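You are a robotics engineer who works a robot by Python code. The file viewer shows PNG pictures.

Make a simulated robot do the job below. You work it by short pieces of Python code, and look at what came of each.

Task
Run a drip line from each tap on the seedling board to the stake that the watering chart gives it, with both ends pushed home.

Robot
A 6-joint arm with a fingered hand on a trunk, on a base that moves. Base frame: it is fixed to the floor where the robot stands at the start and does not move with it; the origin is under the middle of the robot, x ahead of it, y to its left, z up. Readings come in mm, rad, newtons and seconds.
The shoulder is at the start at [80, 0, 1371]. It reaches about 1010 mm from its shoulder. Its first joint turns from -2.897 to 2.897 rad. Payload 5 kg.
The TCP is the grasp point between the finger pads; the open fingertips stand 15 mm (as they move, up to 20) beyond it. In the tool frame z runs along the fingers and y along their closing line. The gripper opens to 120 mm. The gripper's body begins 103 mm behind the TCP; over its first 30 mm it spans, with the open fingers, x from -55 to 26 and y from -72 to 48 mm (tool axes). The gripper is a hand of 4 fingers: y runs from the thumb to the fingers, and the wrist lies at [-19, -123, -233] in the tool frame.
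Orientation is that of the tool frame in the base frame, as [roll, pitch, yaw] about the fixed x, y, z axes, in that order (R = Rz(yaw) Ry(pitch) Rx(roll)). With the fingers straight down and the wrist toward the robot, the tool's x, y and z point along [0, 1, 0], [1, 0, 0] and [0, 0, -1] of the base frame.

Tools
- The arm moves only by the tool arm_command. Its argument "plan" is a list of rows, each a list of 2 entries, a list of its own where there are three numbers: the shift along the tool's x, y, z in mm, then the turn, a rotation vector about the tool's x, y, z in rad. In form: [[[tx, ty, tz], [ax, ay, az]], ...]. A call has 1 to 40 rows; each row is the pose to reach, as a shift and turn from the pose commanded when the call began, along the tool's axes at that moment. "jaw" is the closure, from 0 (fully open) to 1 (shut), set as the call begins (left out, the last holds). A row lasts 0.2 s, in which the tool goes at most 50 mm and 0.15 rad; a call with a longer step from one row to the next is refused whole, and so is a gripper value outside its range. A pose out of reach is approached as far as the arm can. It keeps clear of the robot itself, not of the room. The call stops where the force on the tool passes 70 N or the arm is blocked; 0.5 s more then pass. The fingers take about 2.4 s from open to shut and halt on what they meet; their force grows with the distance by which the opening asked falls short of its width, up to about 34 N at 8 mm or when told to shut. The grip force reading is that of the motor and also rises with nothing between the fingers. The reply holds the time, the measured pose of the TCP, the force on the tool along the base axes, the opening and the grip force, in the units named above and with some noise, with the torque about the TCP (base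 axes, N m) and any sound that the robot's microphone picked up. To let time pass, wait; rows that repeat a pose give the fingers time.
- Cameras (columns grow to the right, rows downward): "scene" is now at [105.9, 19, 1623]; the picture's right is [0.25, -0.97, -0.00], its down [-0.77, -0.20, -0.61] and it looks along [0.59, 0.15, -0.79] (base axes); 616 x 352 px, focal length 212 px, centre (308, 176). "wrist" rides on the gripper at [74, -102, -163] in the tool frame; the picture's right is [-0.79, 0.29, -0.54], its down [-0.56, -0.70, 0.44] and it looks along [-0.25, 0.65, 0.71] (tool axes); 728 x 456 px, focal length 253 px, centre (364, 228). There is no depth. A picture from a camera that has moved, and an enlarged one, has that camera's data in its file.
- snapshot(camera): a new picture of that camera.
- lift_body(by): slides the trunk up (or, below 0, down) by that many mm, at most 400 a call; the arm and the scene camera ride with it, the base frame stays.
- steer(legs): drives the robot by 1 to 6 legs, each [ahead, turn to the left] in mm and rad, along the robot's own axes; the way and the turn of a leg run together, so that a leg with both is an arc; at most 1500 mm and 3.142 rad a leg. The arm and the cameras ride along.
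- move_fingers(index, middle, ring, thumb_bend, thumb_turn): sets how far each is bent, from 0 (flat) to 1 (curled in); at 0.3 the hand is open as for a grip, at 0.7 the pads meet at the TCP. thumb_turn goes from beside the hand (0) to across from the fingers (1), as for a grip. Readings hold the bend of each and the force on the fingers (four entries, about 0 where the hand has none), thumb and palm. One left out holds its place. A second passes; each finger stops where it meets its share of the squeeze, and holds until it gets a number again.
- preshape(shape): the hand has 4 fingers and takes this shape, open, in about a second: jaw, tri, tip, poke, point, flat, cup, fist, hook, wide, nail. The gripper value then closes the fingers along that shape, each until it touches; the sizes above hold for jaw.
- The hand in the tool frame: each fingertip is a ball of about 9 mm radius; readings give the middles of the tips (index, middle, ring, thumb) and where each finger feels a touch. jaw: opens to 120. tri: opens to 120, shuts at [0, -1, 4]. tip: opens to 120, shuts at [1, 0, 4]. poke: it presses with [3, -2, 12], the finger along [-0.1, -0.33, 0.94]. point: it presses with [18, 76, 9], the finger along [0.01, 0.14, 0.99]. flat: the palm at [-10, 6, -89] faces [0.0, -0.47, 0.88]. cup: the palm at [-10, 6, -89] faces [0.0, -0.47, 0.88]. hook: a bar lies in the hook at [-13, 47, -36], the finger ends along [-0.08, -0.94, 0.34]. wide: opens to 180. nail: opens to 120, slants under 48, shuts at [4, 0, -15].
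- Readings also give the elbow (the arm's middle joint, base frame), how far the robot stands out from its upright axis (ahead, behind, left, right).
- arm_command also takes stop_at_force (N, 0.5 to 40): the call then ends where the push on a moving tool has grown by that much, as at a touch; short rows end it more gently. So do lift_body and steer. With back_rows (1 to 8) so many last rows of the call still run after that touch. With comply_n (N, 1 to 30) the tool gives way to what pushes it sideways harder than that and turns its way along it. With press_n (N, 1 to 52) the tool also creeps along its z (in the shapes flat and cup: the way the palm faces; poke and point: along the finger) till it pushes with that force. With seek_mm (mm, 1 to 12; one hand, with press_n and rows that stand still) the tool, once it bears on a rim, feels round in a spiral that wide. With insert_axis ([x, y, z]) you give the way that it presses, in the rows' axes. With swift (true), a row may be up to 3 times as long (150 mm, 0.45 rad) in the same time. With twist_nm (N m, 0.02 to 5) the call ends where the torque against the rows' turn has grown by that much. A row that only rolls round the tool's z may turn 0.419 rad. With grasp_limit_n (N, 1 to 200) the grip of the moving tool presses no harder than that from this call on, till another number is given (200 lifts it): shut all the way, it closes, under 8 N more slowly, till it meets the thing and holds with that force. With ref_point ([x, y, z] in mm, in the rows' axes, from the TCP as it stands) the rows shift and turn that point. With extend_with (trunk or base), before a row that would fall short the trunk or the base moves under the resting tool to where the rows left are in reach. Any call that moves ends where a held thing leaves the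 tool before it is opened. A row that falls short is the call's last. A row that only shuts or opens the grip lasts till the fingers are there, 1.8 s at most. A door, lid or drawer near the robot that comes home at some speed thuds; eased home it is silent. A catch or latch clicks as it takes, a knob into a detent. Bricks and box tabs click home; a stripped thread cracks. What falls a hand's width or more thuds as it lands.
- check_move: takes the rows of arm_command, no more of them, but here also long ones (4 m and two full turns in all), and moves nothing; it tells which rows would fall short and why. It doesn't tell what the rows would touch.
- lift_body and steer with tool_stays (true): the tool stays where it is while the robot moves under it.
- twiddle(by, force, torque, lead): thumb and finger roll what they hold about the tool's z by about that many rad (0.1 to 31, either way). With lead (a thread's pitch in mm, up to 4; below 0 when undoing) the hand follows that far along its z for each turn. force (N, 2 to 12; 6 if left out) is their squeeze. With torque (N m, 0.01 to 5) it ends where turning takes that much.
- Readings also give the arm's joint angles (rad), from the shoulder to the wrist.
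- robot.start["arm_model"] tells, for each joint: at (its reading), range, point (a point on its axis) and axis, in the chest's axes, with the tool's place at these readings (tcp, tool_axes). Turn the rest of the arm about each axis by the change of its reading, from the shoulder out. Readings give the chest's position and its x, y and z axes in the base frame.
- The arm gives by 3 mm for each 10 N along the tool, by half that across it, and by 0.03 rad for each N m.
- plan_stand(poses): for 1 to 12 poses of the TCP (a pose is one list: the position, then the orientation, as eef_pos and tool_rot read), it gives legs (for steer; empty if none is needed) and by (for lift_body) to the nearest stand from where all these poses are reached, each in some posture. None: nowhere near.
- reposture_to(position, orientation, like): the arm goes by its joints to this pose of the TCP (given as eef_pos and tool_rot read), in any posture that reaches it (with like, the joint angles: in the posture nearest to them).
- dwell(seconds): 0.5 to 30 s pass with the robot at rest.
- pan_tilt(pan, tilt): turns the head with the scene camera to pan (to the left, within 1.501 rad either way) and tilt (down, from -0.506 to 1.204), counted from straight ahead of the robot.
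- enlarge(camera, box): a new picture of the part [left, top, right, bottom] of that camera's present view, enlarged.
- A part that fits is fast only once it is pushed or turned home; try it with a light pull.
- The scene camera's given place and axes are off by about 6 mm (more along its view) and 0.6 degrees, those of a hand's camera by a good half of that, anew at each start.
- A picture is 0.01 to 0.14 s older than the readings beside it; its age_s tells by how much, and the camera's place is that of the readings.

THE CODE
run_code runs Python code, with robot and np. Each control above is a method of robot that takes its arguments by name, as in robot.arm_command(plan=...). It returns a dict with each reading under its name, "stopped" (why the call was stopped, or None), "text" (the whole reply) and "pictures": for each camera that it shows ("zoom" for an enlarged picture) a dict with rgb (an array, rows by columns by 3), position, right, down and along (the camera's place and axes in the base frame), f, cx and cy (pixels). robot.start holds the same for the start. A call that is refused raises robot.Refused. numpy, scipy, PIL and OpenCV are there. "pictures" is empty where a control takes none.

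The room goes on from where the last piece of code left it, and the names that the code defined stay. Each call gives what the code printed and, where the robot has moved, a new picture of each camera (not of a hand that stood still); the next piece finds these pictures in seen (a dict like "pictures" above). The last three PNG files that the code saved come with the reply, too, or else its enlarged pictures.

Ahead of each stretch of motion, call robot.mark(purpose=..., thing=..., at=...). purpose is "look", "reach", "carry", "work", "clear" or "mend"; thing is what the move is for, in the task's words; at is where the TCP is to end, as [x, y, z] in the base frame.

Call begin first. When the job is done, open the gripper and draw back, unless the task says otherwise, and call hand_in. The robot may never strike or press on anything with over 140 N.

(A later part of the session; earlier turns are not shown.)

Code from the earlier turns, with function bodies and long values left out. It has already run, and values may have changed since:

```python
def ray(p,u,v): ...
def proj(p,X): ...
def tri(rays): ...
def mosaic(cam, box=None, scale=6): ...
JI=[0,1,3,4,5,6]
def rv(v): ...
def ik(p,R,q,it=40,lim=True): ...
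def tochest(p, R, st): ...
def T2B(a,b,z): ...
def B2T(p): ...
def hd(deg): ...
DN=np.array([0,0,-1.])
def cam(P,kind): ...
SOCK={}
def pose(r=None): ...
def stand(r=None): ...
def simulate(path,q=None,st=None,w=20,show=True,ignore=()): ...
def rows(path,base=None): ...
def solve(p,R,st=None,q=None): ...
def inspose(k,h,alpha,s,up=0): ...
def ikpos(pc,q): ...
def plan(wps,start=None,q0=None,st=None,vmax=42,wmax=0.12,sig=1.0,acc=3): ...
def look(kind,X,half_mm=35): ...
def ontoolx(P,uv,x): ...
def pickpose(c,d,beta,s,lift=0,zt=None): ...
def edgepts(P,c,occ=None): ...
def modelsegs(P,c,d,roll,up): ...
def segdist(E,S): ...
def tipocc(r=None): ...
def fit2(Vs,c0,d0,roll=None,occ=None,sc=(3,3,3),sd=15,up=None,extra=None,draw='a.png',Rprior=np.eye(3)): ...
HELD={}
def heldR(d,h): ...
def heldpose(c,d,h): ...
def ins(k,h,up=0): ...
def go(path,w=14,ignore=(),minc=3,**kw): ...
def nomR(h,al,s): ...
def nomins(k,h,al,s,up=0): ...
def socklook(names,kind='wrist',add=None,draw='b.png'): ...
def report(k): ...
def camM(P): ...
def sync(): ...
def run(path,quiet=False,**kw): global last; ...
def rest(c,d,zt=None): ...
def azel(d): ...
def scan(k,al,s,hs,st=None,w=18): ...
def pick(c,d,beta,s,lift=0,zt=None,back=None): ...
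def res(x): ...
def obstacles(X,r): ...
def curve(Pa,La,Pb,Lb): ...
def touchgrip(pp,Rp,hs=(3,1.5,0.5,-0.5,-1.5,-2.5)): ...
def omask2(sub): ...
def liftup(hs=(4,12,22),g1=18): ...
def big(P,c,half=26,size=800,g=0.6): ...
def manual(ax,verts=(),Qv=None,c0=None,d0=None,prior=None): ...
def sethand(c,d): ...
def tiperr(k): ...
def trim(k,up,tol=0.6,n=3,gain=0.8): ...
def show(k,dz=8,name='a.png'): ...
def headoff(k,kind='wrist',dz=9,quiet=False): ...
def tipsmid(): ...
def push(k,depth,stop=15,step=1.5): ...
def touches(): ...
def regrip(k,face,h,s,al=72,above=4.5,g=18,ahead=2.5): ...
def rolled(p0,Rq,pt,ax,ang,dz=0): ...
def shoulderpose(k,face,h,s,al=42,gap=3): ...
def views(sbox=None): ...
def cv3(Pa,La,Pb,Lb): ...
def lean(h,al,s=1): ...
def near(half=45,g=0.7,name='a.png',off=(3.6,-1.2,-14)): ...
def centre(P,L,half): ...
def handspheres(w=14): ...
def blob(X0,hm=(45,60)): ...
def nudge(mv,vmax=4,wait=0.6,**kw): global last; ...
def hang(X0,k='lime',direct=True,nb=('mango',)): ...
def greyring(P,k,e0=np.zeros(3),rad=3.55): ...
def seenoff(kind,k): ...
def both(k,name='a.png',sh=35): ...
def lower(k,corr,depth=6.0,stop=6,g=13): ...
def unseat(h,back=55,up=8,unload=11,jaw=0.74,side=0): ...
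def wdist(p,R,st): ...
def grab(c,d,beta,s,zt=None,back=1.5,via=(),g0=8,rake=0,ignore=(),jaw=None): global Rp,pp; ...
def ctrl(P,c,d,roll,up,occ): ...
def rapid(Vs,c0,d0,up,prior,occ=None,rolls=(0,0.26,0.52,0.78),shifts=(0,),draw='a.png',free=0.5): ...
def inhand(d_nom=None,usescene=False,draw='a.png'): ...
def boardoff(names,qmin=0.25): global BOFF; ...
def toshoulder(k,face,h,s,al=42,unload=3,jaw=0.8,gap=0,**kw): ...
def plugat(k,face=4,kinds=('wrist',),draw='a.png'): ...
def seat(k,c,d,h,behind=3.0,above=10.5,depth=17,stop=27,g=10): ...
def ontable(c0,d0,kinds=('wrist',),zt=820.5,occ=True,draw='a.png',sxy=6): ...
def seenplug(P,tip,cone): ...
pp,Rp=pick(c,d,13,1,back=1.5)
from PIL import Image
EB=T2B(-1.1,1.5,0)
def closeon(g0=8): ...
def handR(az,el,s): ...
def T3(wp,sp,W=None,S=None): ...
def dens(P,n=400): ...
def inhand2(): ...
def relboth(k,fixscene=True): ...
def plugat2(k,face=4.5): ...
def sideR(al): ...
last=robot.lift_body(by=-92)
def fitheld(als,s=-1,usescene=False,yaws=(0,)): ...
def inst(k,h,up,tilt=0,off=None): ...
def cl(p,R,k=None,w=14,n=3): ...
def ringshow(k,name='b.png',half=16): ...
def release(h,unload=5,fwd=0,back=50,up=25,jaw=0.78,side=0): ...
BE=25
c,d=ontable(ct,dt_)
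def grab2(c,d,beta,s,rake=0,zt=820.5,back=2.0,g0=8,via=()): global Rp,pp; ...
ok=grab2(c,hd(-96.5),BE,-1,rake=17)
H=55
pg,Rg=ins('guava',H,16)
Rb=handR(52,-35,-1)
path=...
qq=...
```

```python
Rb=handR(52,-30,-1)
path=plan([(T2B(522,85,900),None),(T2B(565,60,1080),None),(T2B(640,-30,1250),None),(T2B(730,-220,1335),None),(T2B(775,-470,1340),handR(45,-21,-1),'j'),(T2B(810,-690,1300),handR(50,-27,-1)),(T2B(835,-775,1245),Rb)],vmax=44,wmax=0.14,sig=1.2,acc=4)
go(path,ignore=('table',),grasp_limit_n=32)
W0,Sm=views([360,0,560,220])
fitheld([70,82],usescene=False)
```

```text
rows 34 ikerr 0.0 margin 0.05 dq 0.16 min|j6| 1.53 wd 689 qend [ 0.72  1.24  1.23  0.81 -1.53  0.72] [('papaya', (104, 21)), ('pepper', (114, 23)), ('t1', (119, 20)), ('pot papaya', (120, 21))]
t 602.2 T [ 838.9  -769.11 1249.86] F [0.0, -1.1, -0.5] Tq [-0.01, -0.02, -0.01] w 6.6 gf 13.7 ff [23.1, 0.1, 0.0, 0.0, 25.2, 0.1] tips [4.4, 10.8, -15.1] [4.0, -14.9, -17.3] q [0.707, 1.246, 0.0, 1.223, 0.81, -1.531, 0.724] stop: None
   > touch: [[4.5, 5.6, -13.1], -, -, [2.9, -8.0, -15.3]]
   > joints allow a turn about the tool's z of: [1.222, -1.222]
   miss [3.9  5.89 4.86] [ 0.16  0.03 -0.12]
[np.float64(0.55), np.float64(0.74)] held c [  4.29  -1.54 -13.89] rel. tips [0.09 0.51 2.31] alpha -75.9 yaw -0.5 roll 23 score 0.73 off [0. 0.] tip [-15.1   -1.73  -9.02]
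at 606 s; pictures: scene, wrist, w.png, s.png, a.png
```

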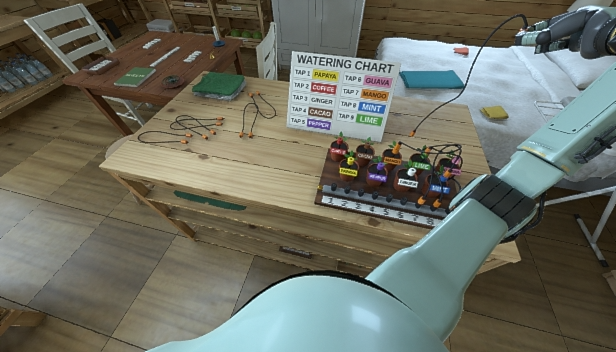

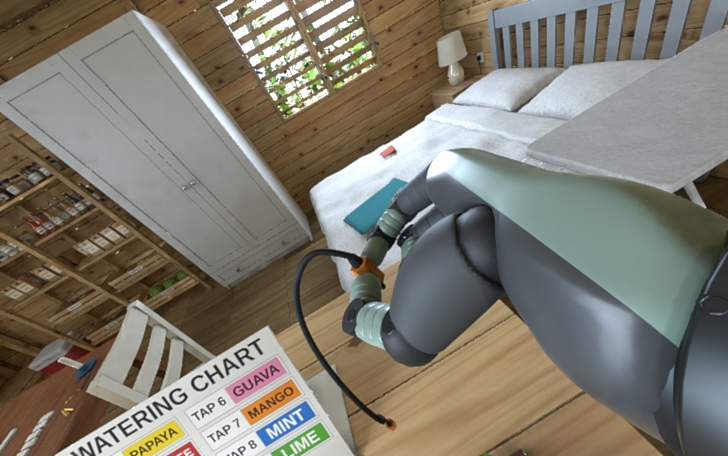

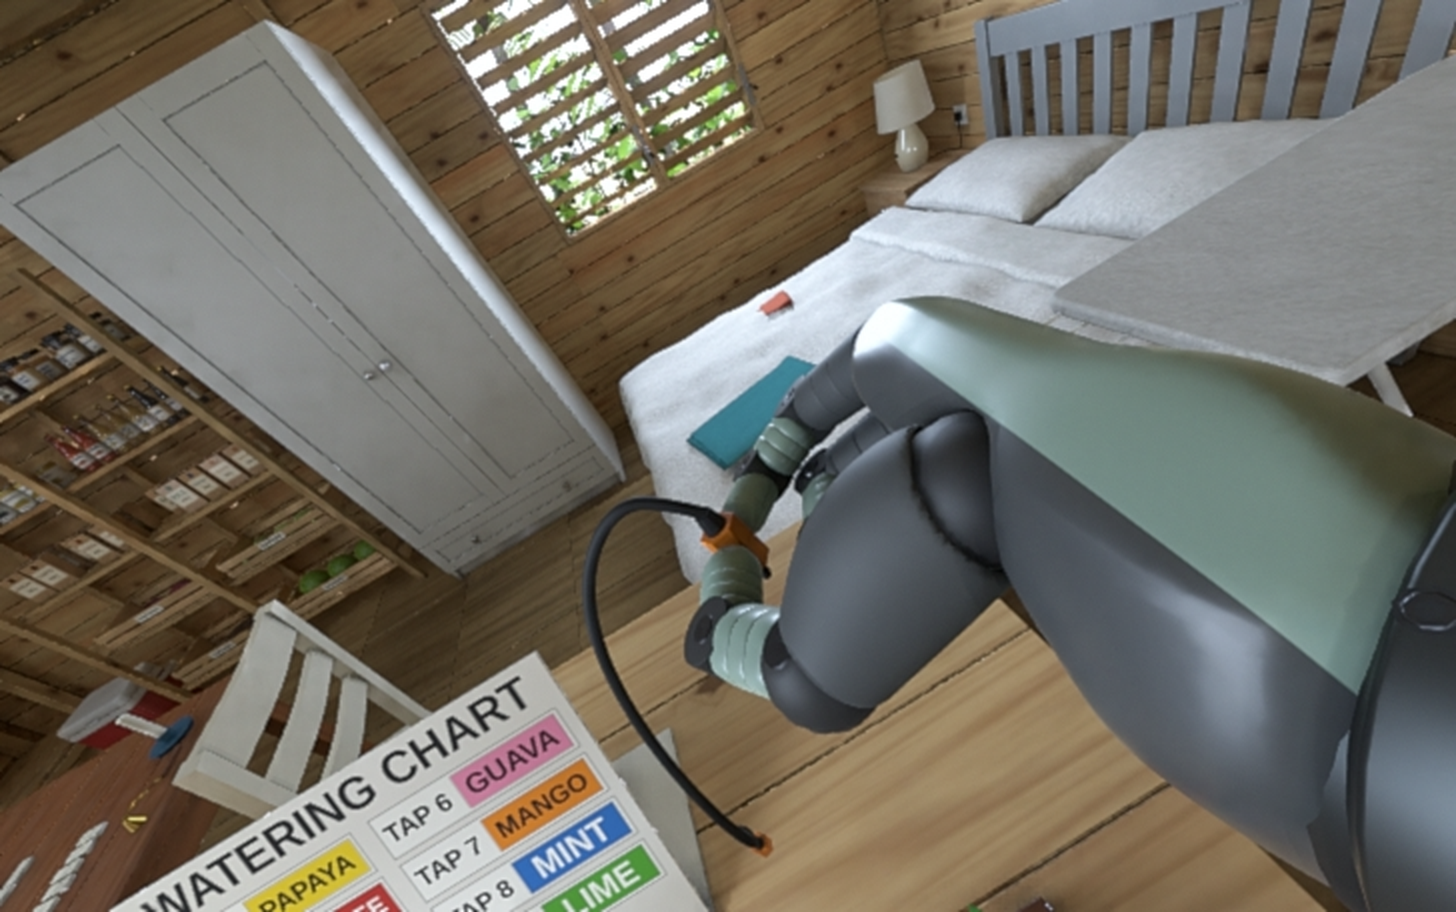

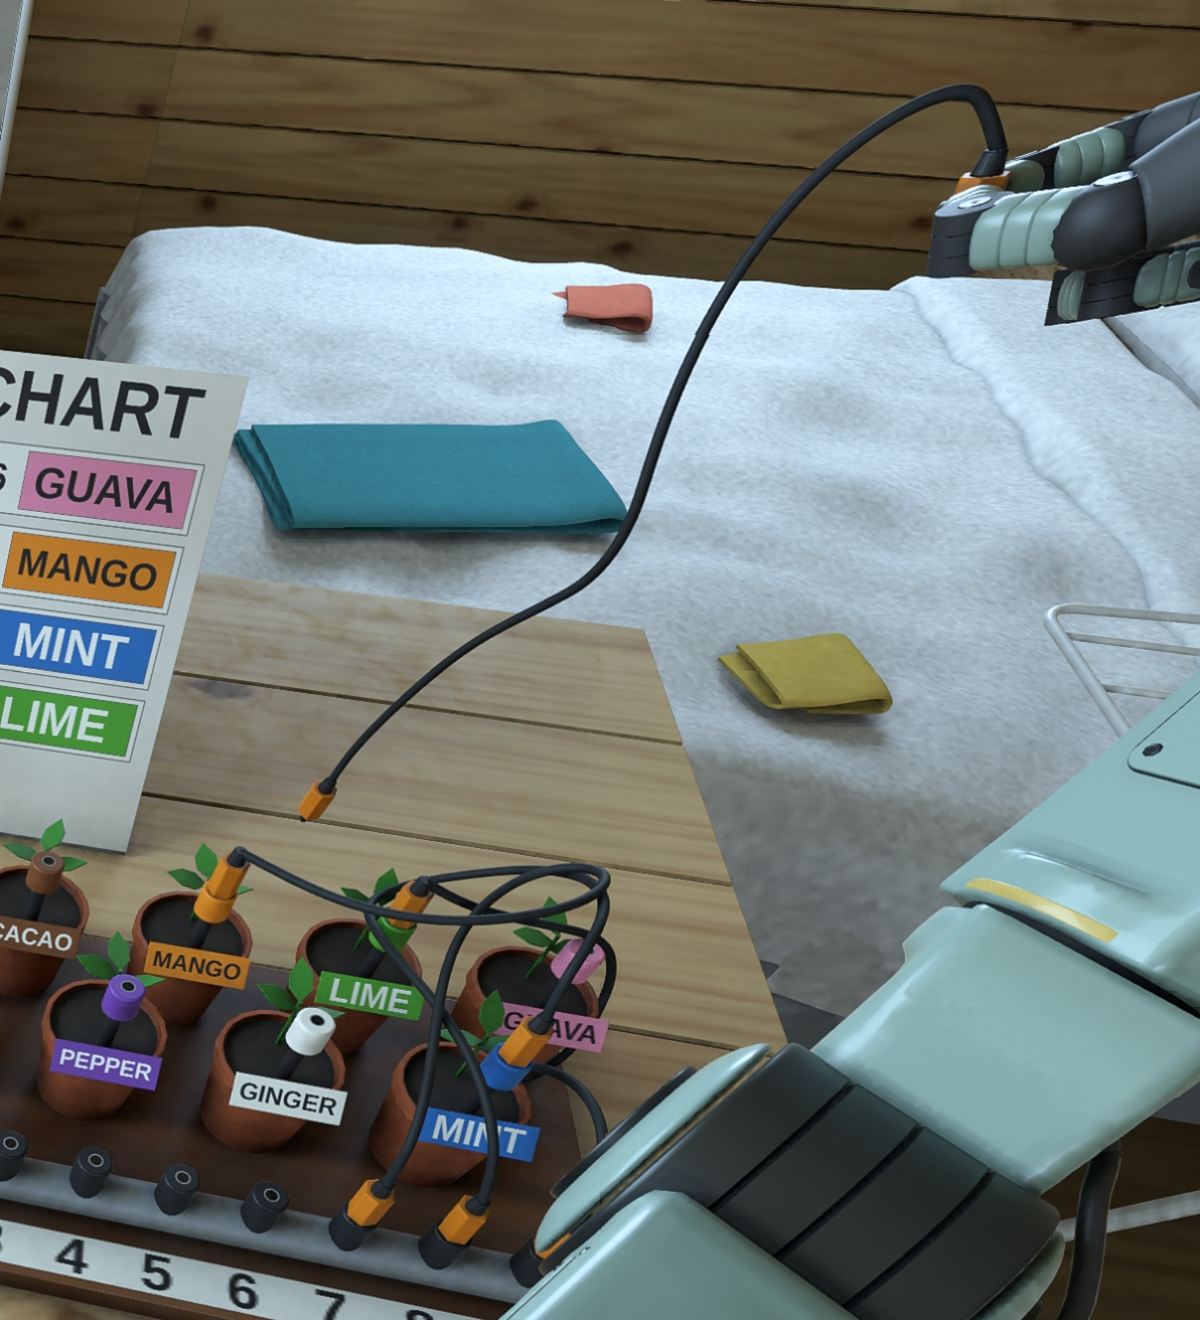

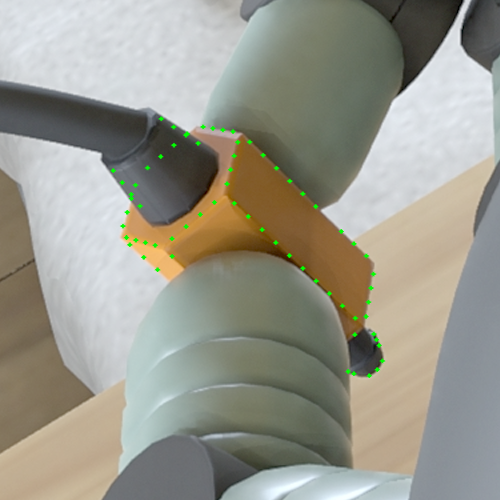

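```python
r=T3((764,846),(317,802));Bp=r[0];print(B2T(Bp),r[1],B2T(Bp-pose()[0]))
wc=dens(np.array([(712,520),(670,507),(635,505),(603,525),(589,580),(598,640),(625,700),(665,762),(705,805),(735,830),(755,842)],float))
for sp in ((900,108),(780,215),(700,340),(650,470),(605,565),(520,620),(430,680),(360,745)):
    ro=ray(Sm,*sp);res=[tri([ro,ray(W0,u/2,v/2)]) for u,v in wc];X,e=min(res,key=lambda t:t[1][0]);print(sp,np.round(B2T(X)),round(e[0],1))
```

```text
[ 869.53 -658.83  905.87] [8.242990721487203, 8.242990721487027] [  30.63  110.28 -343.99]
(900, 108) [ 837. -733. 1287.] 0.0
(780, 215) [ 833. -712. 1250.] 0.0
(700, 340) [ 819. -705. 1208.] 0.1
(650, 470) [ 801. -708. 1160.] 0.1
(605, 565) [ 799. -710. 1118.] 2.6
(520, 620) [ 816. -696. 1074.] 1.7
(430, 680) [ 838. -680. 1019.] 0.9
(360, 745) [ 857. -665.  959.] 4.7
at 606 s; pictures: none, as the robot has not moved
```

```python
BOFF=EB.copy();H=55
pg,Rg=inst('guava',H,21,0)
W_=[((862,-790,1215),50,-28),((866,-805,1170),48,-26),((842,-868,1105),45,-22),((800,-895,1040),45,-18),((745,-860,1000),50,-15)]
path=plan([(T2B(*P),handR(az,el,-1)) for P,az,el in W_]+[(pg-hd(H)*22+[0,0,14],Rg),(pg,Rg)],vmax=28,wmax=0.11,sig=0.9,acc=3)
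go(path+[path[-1]],w=12,ignore=('leaf guava','leaf mint'))
fitheld([76,84],usescene=True)
print('tiperr',B2T(tiperr('guava')),np.round(azel(pose()[1]@HELD['d']),1))
W0,Sm=views([380,95,520,225])
```

```text
rows 19 ikerr 0.0 margin 0.49 dq 0.07 min|j6| 1.21 wd 681 qend [ 0.87  0.6   1.45  1.21 -1.32  0.4 ] [('guava', (16, 18)), ('mint', (26, 17)), ('pot guava', (30, 18)), ('lime', (64, 17))]
t 609.6 T [ 732.57 -776.74  970.75] F [0.5, 0.2, 0.0] Tq [0.02, -0.01, 0.0] w 5.9 gf 14.4 ff [14.1, 0.0, 0.1, 0.0, 14.4, 0.0] tips [4.5, 11.5, -14.6] [4.3, -16.2, -16.7] q [0.876, 0.613, 0.0, 1.428, 1.213, -1.33, 0.387] stop: None
   > touch: [[5.1, 4.7, -15.1], -, -, [2.9, -7.8, -14.2]]
   > joints allow a turn about the tool's z of: [1.396, -1.222]
   miss [ 1.41 -4.6   1.07] [-0.38 -0.03  0.19]
[np.float64(0.7), np.float64(0.71)] held c [  3.73  -1.44 -13.71] rel. tips [-0.67  0.91  1.94] alpha -75.5 yaw -2.2 roll 22 score 0.70 off [-0.51 -0.17] tip [-15.62  -2.22  -8.7 ]
tiperr [ 1.12 -4.29 12.56] [143.9 -88.4]
at 619 s; pictures: scene, wrist, a.png, w.png, s.png
```

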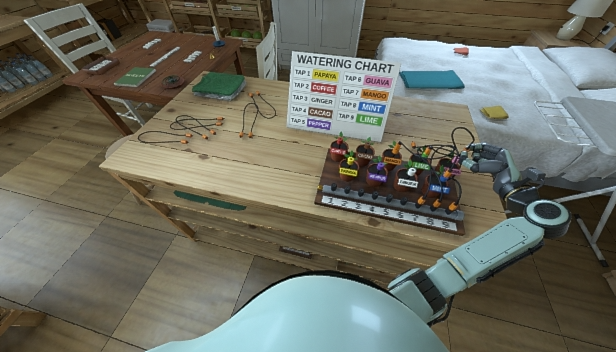

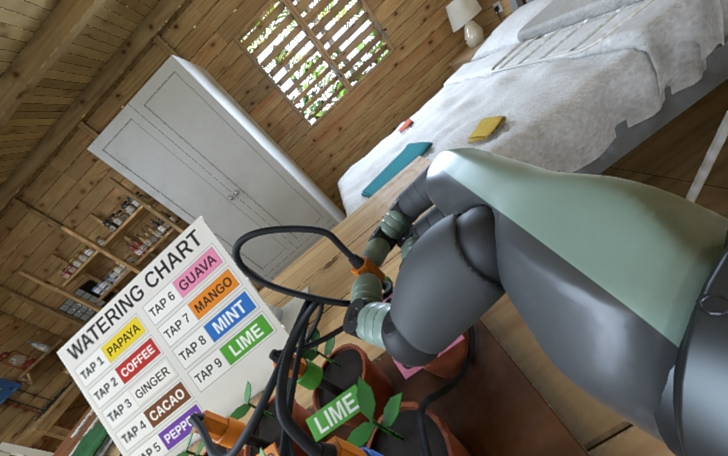

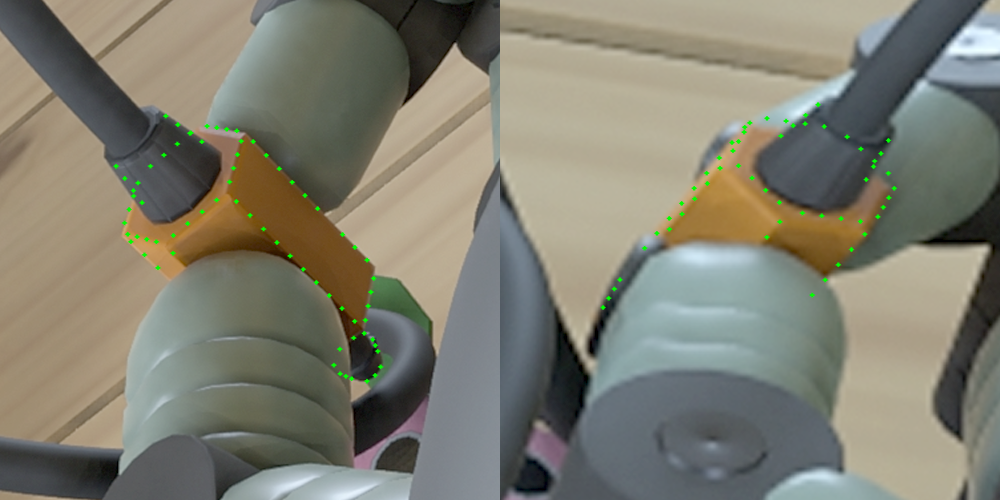

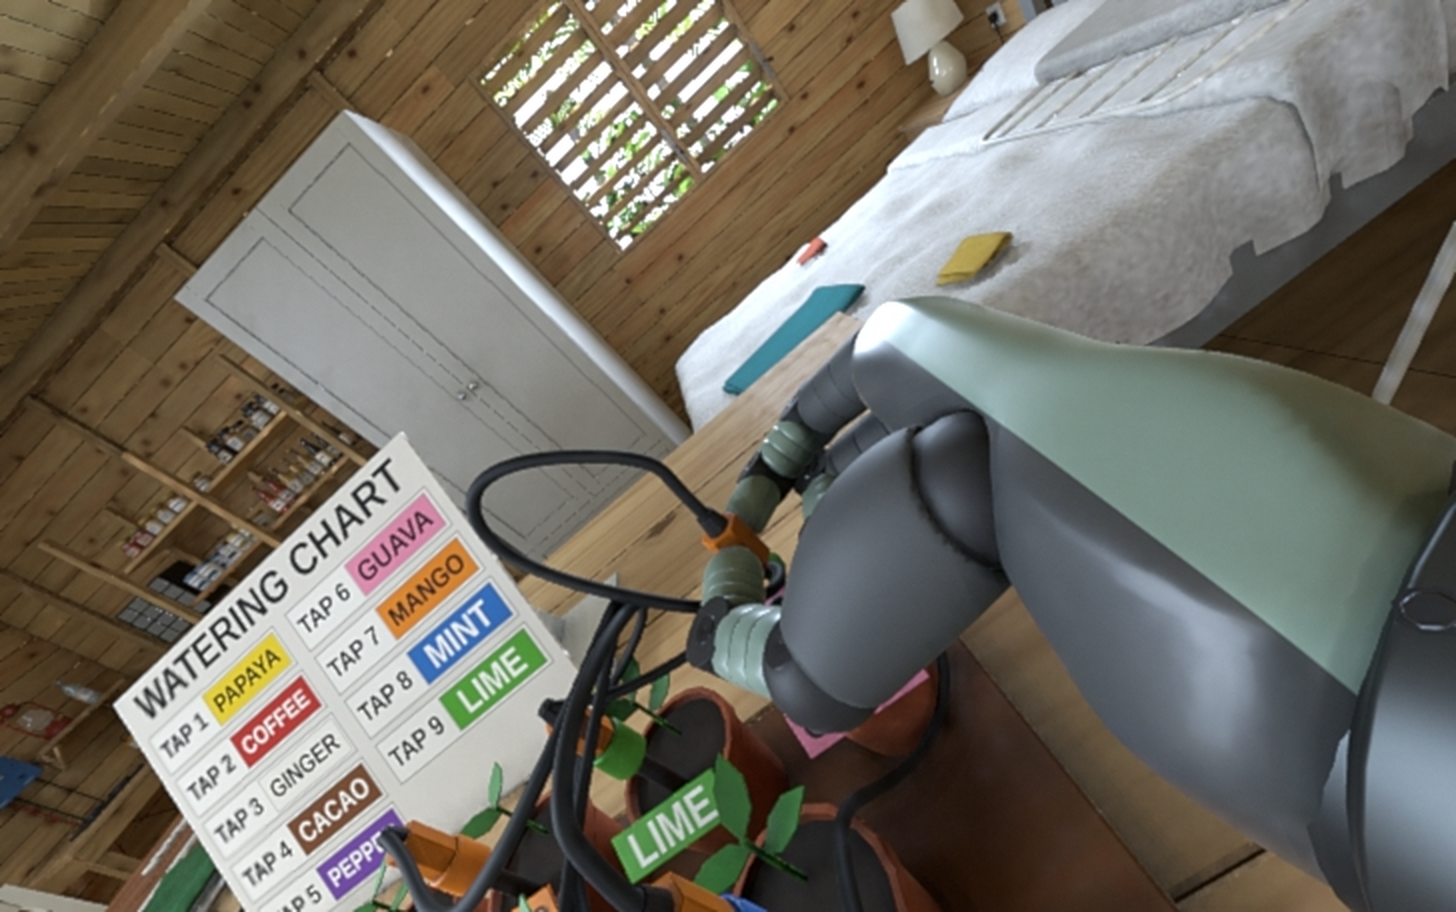

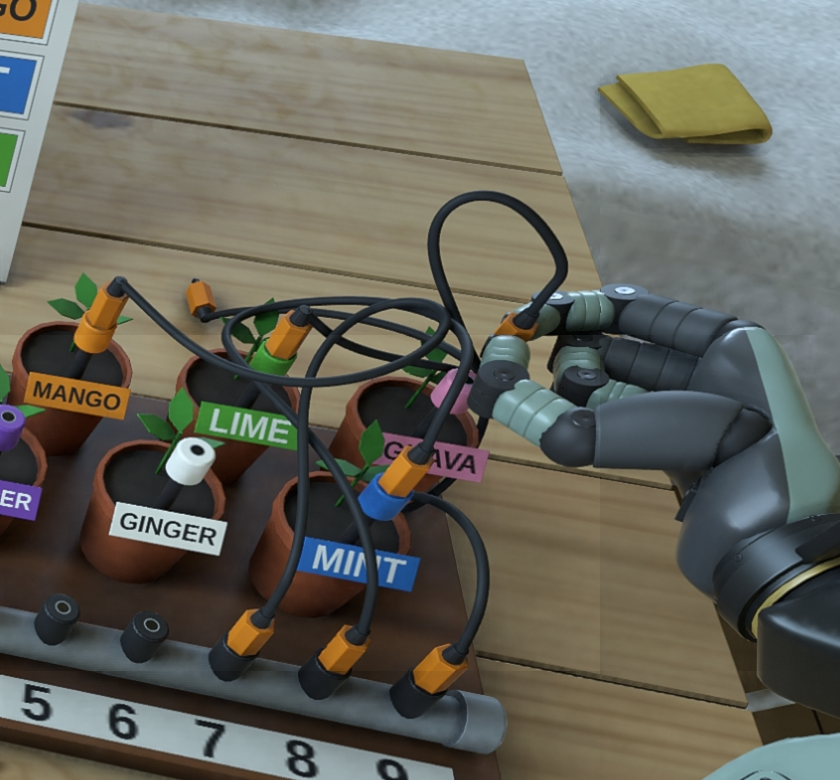

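```python
def center(k,h_above=4.5,tiltfix=0.0,vmax=3.5):
    pn,Rn=pose();tip=HELD['c']+20*HELD['d'];d=Rn@HELD['d'];R=rv(np.cross(d,DN)*tiltfix)@Rn
    p=SOCK[k]+BOFF+[0,0,h_above]-R@tip;mid=p+(pn-p)*[0.15,0.15,0.5]
    path=plan([(mid,R),(p,R)],vmax=vmax,wmax=0.04,sig=0.3);run(path+[path[-1]],quiet=True);print('tiperr',B2T(tiperr(k)),last['ft_force'])
center('guava',5,1.0)
fitheld([76],usescene=False)
e=ringshow('guava');print('tiperr',B2T(tiperr('guava')),np.round(azel(pose()[1]@HELD['d']),1))
```

```text
tiperr [-0.37  1.29  3.72] [-0.9, -0.1, 0.3]
[np.float64(0.65)] held c [  4.57  -1.85 -14.86] rel. tips [0.77 0.45 1.09] alpha -71.3 yaw 2.1 roll 24 score 0.65 off [0. 0.] tip [-14.36  -1.11  -8.45]
ring [-0.1   3.57  0.  ] 0.54 3.38
tiperr [0.82 1.14 4.92] [ 12.3 -83.9]
at 623 s; pictures: scene, wrist, a.png, b.png
```

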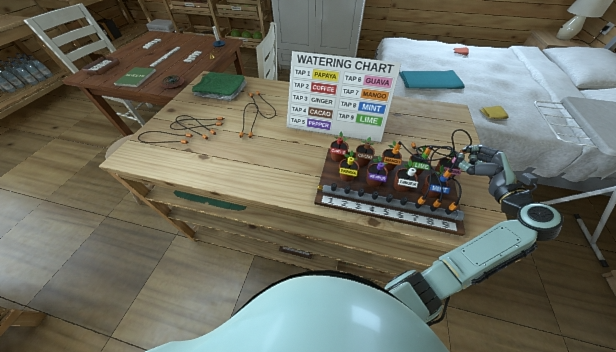

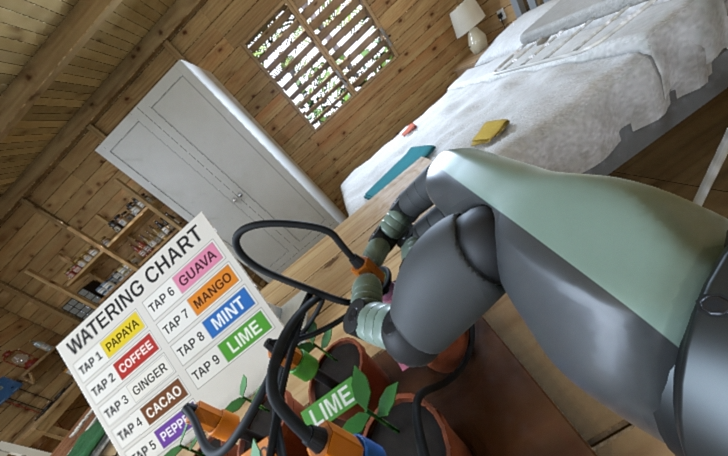

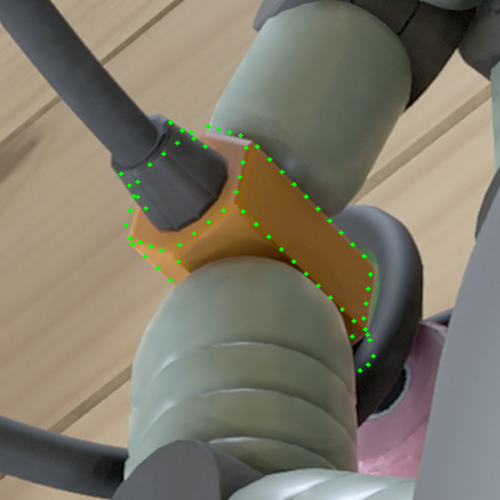

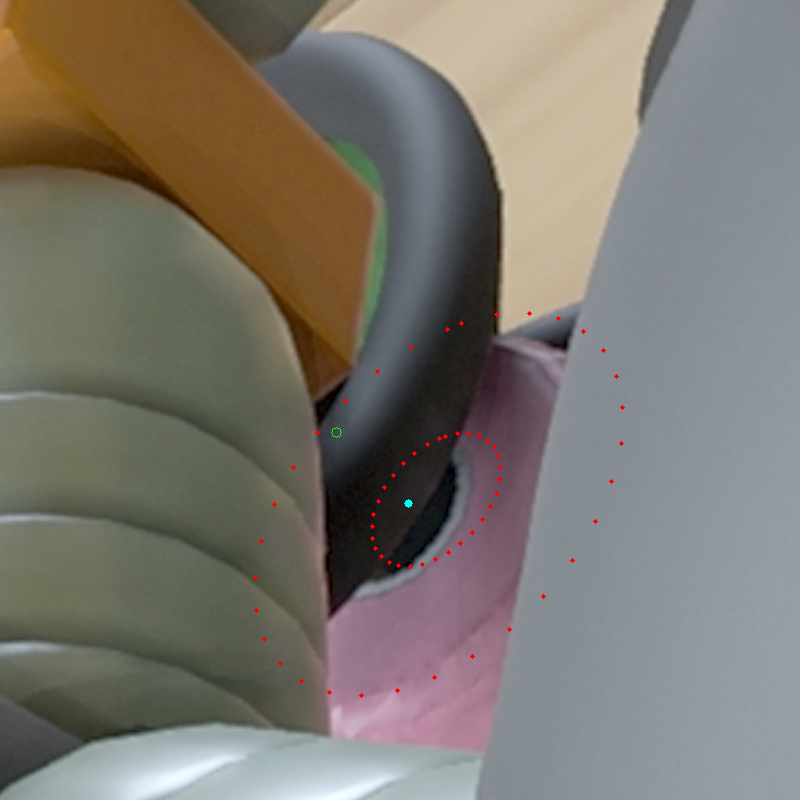

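```python
pn,Rn=pose();tipt=HELD['c']+20*np.array([-np.sin(np.radians(75)),0,np.cos(np.radians(75))]);BOFF=T2B(-0.5,2.5,0)
for az in (20,55,90,120):
    print(az,[(r_,z_,cl(SOCK['guava']+BOFF+hd(az)*r_+[0,0,z_]-Rn@tipt,Rn,None,w=12,n=1)) for r_,z_ in ((10,2),(15,2),(20,2),(14,-4))])
Za=cam(mosaic('scene',[405,120,485,185],6),'scene');Image.fromarray(Za['rgb']).resize((1200,975),Image.LANCZOS).save('s.png')
Zb=cam(mosaic('wrist',[220,200,420,380],6),'wrist');Image.fromarray(Zb['rgb']).save('w.png')
```

```text
20 [(10, 2, [('guava', np.float64(2.6))]), (15, 2, [('guava', np.float64(1.5))]), (20, 2, [('guava', np.float64(1.3))]), (14, -4, [('guava', np.float64(-4.0))])]
55 [(10, 2, [('guava', np.float64(2.1))]), (15, 2, [('guava', np.float64(1.3))]), (20, 2, [('guava', np.float64(-2.8))]), (14, -4, [('guava', np.float64(-4.7))])]
90 [(10, 2, [('guava', np.float64(1.4))]), (15, 2, [('guava', np.float64(0.6))]), (20, 2, [('guava', np.float64(-3.1))]), (14, -4, [('guava', np.float64(-5.4))])]
120 [(10, 2, [('guava', np.float64(2.5))]), (15, 2, [('guava', np.float64(1.4))]), (20, 2, [('guava', np.float64(0.9))]), (14, -4, [('guava', np.float64(-3.6))])]
at 623 s; pictures: s.png, w.png
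```

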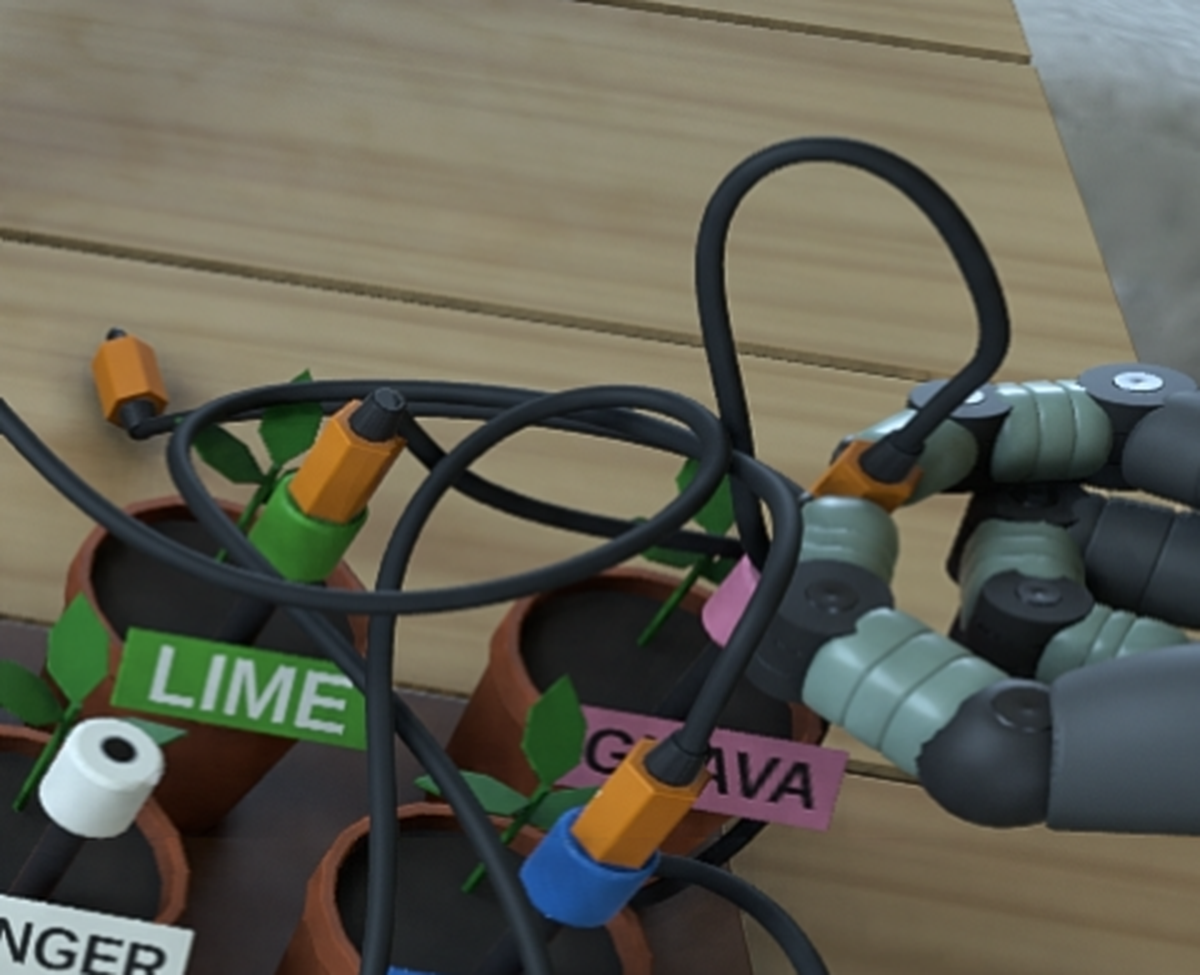

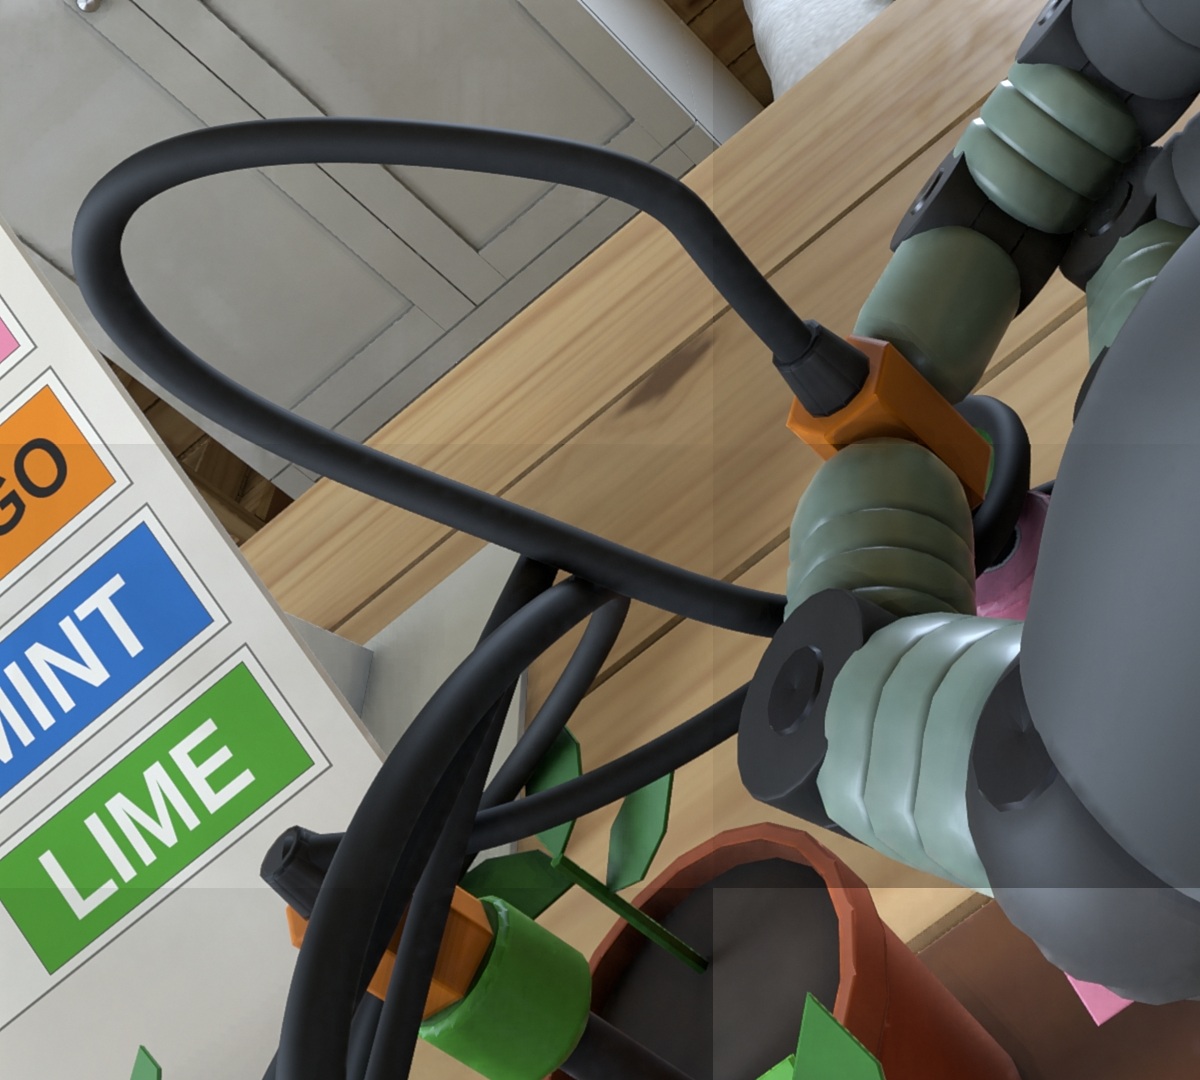

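```python
robot.mark(purpose='mend',thing='drip line for the guava stake, whose bend lay over the hole',at=T2B(915,-850,1215).round().tolist())
pn,Rn=pose()
path=plan([(pn+[0,0,35],Rn),(T2B(775,-800,1100),handR(50,-20,-1)),(T2B(860,-830,1215),handR(44,-24,-1)),(T2B(912,-850,1222),handR(40,-25,-1))],vmax=30,wmax=0.1,sig=0.9,acc=3)
go(path+[path[-1]]*2,w=12,ignore=('leaf guava','leaf mint','guava'))
W0,Sm=views([380,0,590,200])
```

```text
rows 16 ikerr 0.0 margin 0.62 dq 0.12 min|j6| 1.17 wd 710 qend [ 0.69  1.32  0.87  0.72 -1.17  0.69] [('mint', (26, 0)), ('pot guava', (32, 0)), ('lime', (63, 0)), ('pot mint', (67, 0))]
t 626.3 T [ 911.51 -847.48 1220.33] F [0.2, -0.7, 0.7] Tq [-0.05, -0.01, -0.02] w 4.6 gf 14.4 ff [16.1, 0.0, 0.1, 0.0, 16.1, 0.0] tips [9.3, 11.4, -14.1] [2.3, -15.2, -16.4] q [0.693, 1.312, 0.0, 0.888, 0.721, -1.178, 0.686] stop: None
   > mean force: [0.53, 0.1, -0.22]
   > touch: [[7.3, 4.8, -13.9], -, -, [4.1, -8.1, -15.9]]
   > joints allow a turn about the tool's z of: [0.698, -0.698]
   miss [-0.49  2.52 -1.67] [-0.42 -0.3  -0.  ]
at 628 s; pictures: scene, wrist, w.png, s.png
```

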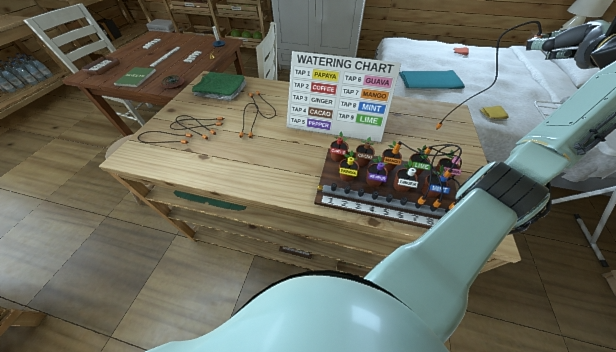

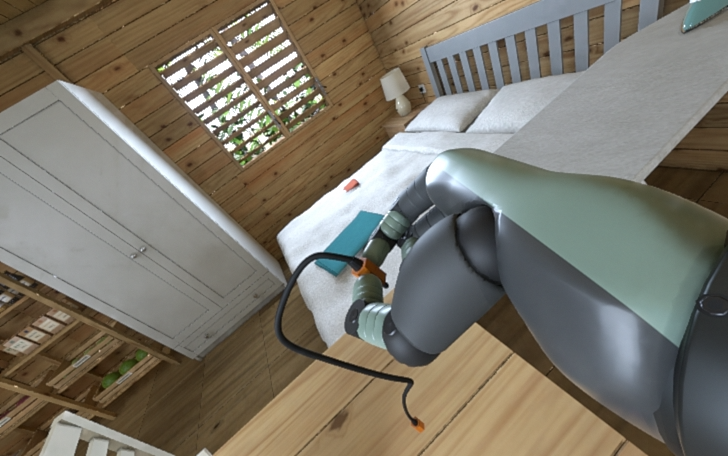

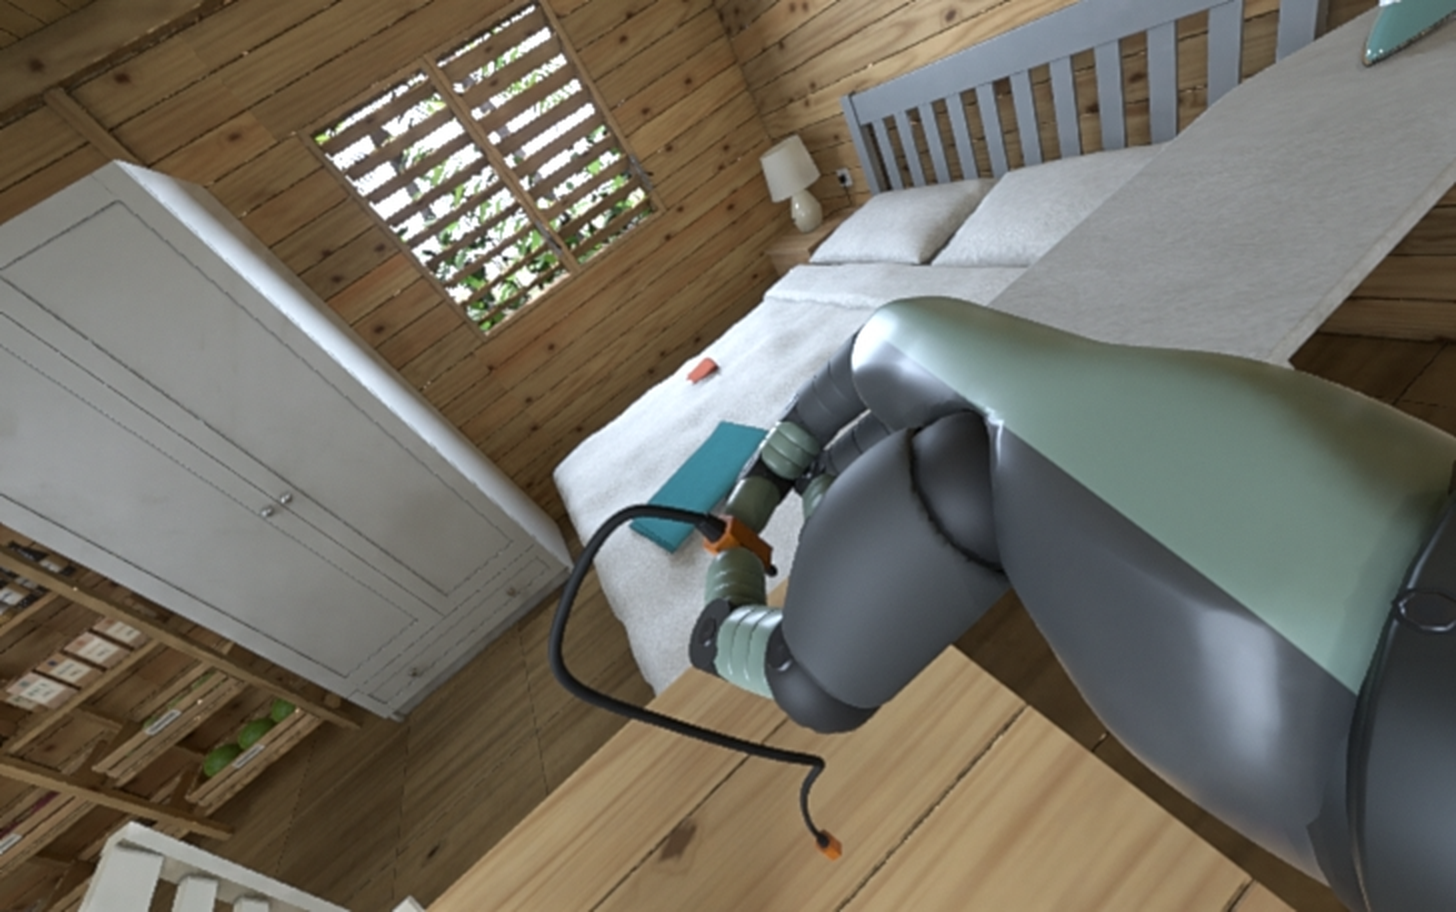

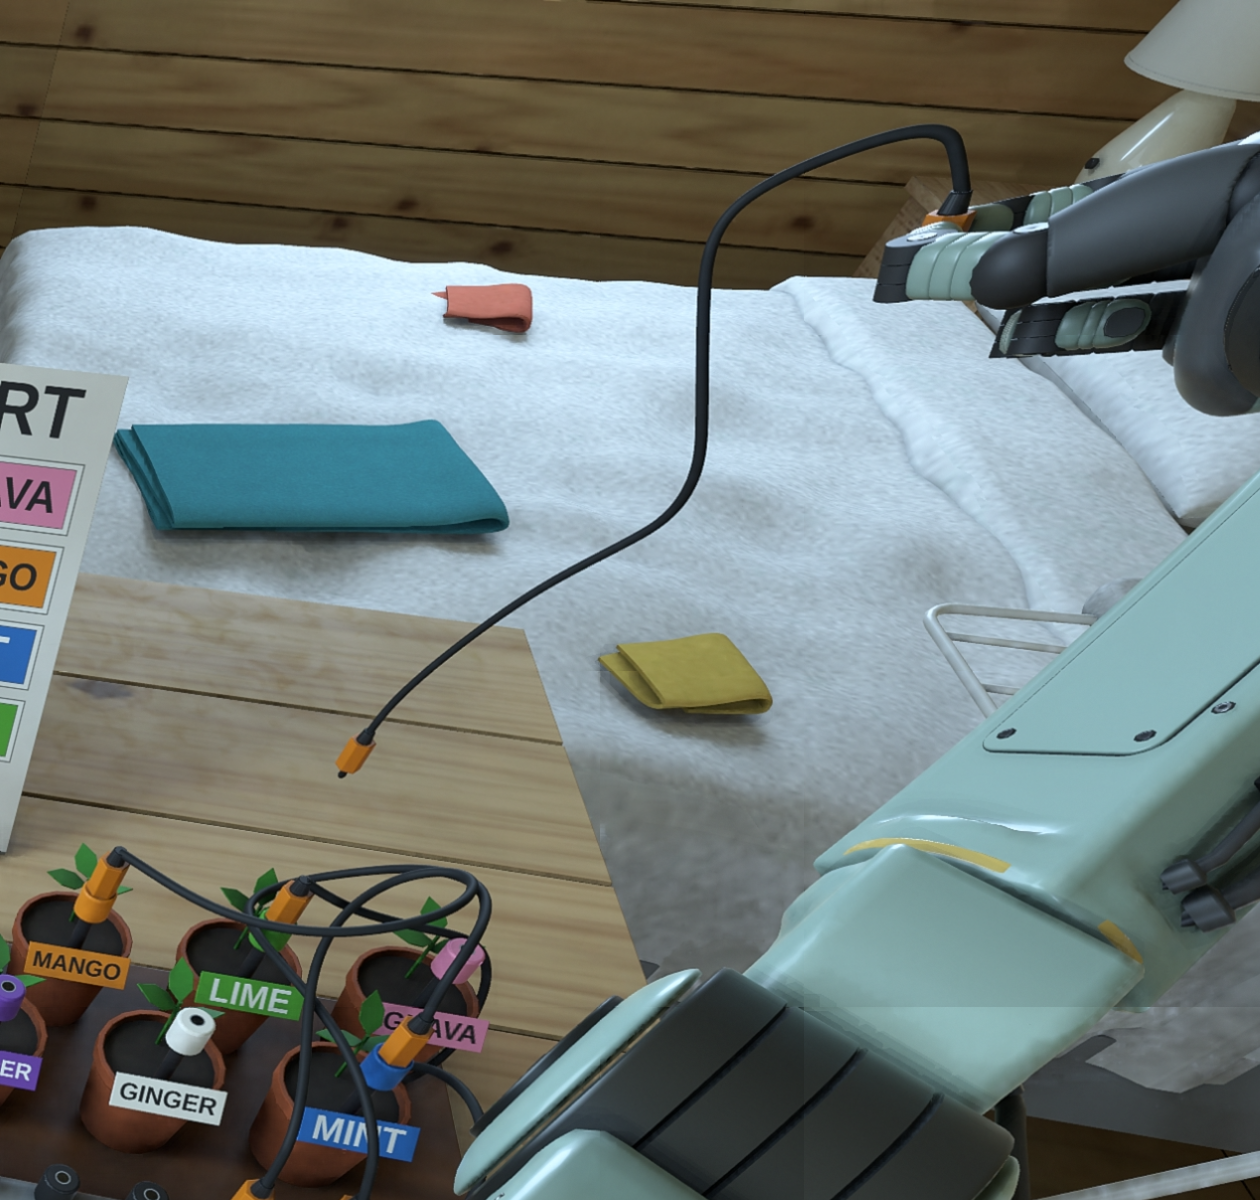

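```python
def blob(P,X,rad):
    u=proj(P,X);im=P['rgb'].astype(float);yy,xx=np.mgrid[0:im.shape[0],0:im.shape[1]]
    M=(im[...,0]>110)&(im[...,2]<0.42*im[...,0])&(im[...,1]<0.66*im[...,0])&(np.hypot(xx-u[0],yy-u[1])<rad)
    return xx[M].mean()+.5,yy[M].mean()+.5,M.sum()
Xg=T2B(955,-750,895)
Pw=cam(robot.snapshot(camera='wrist')['pictures']['wrist'],'wrist');Ps=cam(robot.snapshot(camera='scene')['pictures']['scene'],'scene')
bw=blob(Pw,Xg,45);bs=blob(Ps,Xg,16);r=tri([ray(Pw,*bw[:2]),ray(Ps,*bs[:2])]);print(bw,bs,B2T(r[0]),r[1],B2T(r[0]-pose()[0]))
print(B2T(T3((828,846),(355,753))[0]))
Image.fromarray(Pw['rgb']).save('a.png')
```

```text
(np.float64(420.234375), np.float64(426.796875), np.int64(64)) (np.float64(439.3), np.float64(126.1), np.int64(5)) [ 946.46 -774.59  894.51] [1.2069066759669858, 1.206906675967103] [  34.95   72.89 -325.83]
[ 954.01 -772.55  894.64]
at 628 s; pictures: a.png
```

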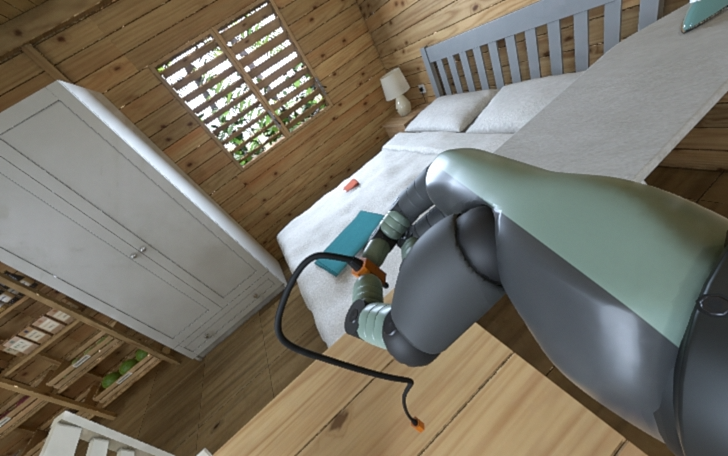

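```python
robot.mark(purpose='carry',thing='drip line end to the guava stake',at=pg.round().tolist())
HELD['d']=np.array([-np.sin(np.radians(77)),0,np.cos(np.radians(77))]);HELD['c']=np.array([4.3,-1.4,-13.8])
BOFF=T2B(-0.5,2.5,0);H=55;pg,Rg=inst('guava',H,21,0)
W_=[((912,-838,1160),40,-24),((878,-878,1080),42,-21),((820,-898,1000),45,-17),((765,-866,972),50,-14)]
path=plan([(T2B(*P),handR(az,el,-1)) for P,az,el in W_]+[(pg-hd(H)*30+[0,0,3],Rg),(pg,Rg)],vmax=26,wmax=0.11,sig=0.8,acc=3)
go(path+[path[-1]],w=12,ignore=('leaf guava','leaf mint'))
fitheld([72,82],usescene=True,yaws=(0,-8))
print('tiperr',B2T(tiperr('guava')),np.round(azel(pose()[1]@HELD['d']),1))
W0,Sm=views([380,95,520,225])
```

```text
rows 20 ikerr 0.0 margin 0.67 dq 0.09 min|j6| 1.09 wd 705 qend [ 0.87  0.59  1.45  1.22 -1.32  0.41] [('guava', (15, 19)), ('mint', (25, 18)), ('pot guava', (28, 18)), ('lime', (63, 19))]
t 632.7 T [ 732.39 -771.91  972.42] F [-0.1, 0.7, -0.7] Tq [0.0, -0.03, 0.0] w 4.9 gf 14.7 ff [16.4, 0.1, 0.0, 0.1, 15.7, 0.0] tips [4.7, 11.5, -13.6] [3.9, -15.9, -15.7] q [0.873, 0.599, 0.0, 1.445, 1.222, -1.321, 0.419] stop: None
   > touch: [[4.8, 4.5, -14.5], -, -, [4.3, -6.9, -16.1]]
   > joints allow a turn about the tool's z of: [1.396, -1.222]
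   miss [ 0.75 -0.92  2.49] [0.11 0.23 0.02]
[np.float64(0.61), np.float64(0.61), np.float64(0.73), np.float64(0.74)] held c [  3.52  -1.47 -13.69] rel. tips [-0.78  0.73  0.96] alpha -80.3 yaw -1.6 roll 24 score 0.73 off [-0.61 -0.78] tip [-16.19  -2.02 -10.31]
tiperr [-0.49 -1.51 13.74] [-154.9  -86.3]
at 633 s; pictures: scene, wrist, a.png, w.png, s.png
```

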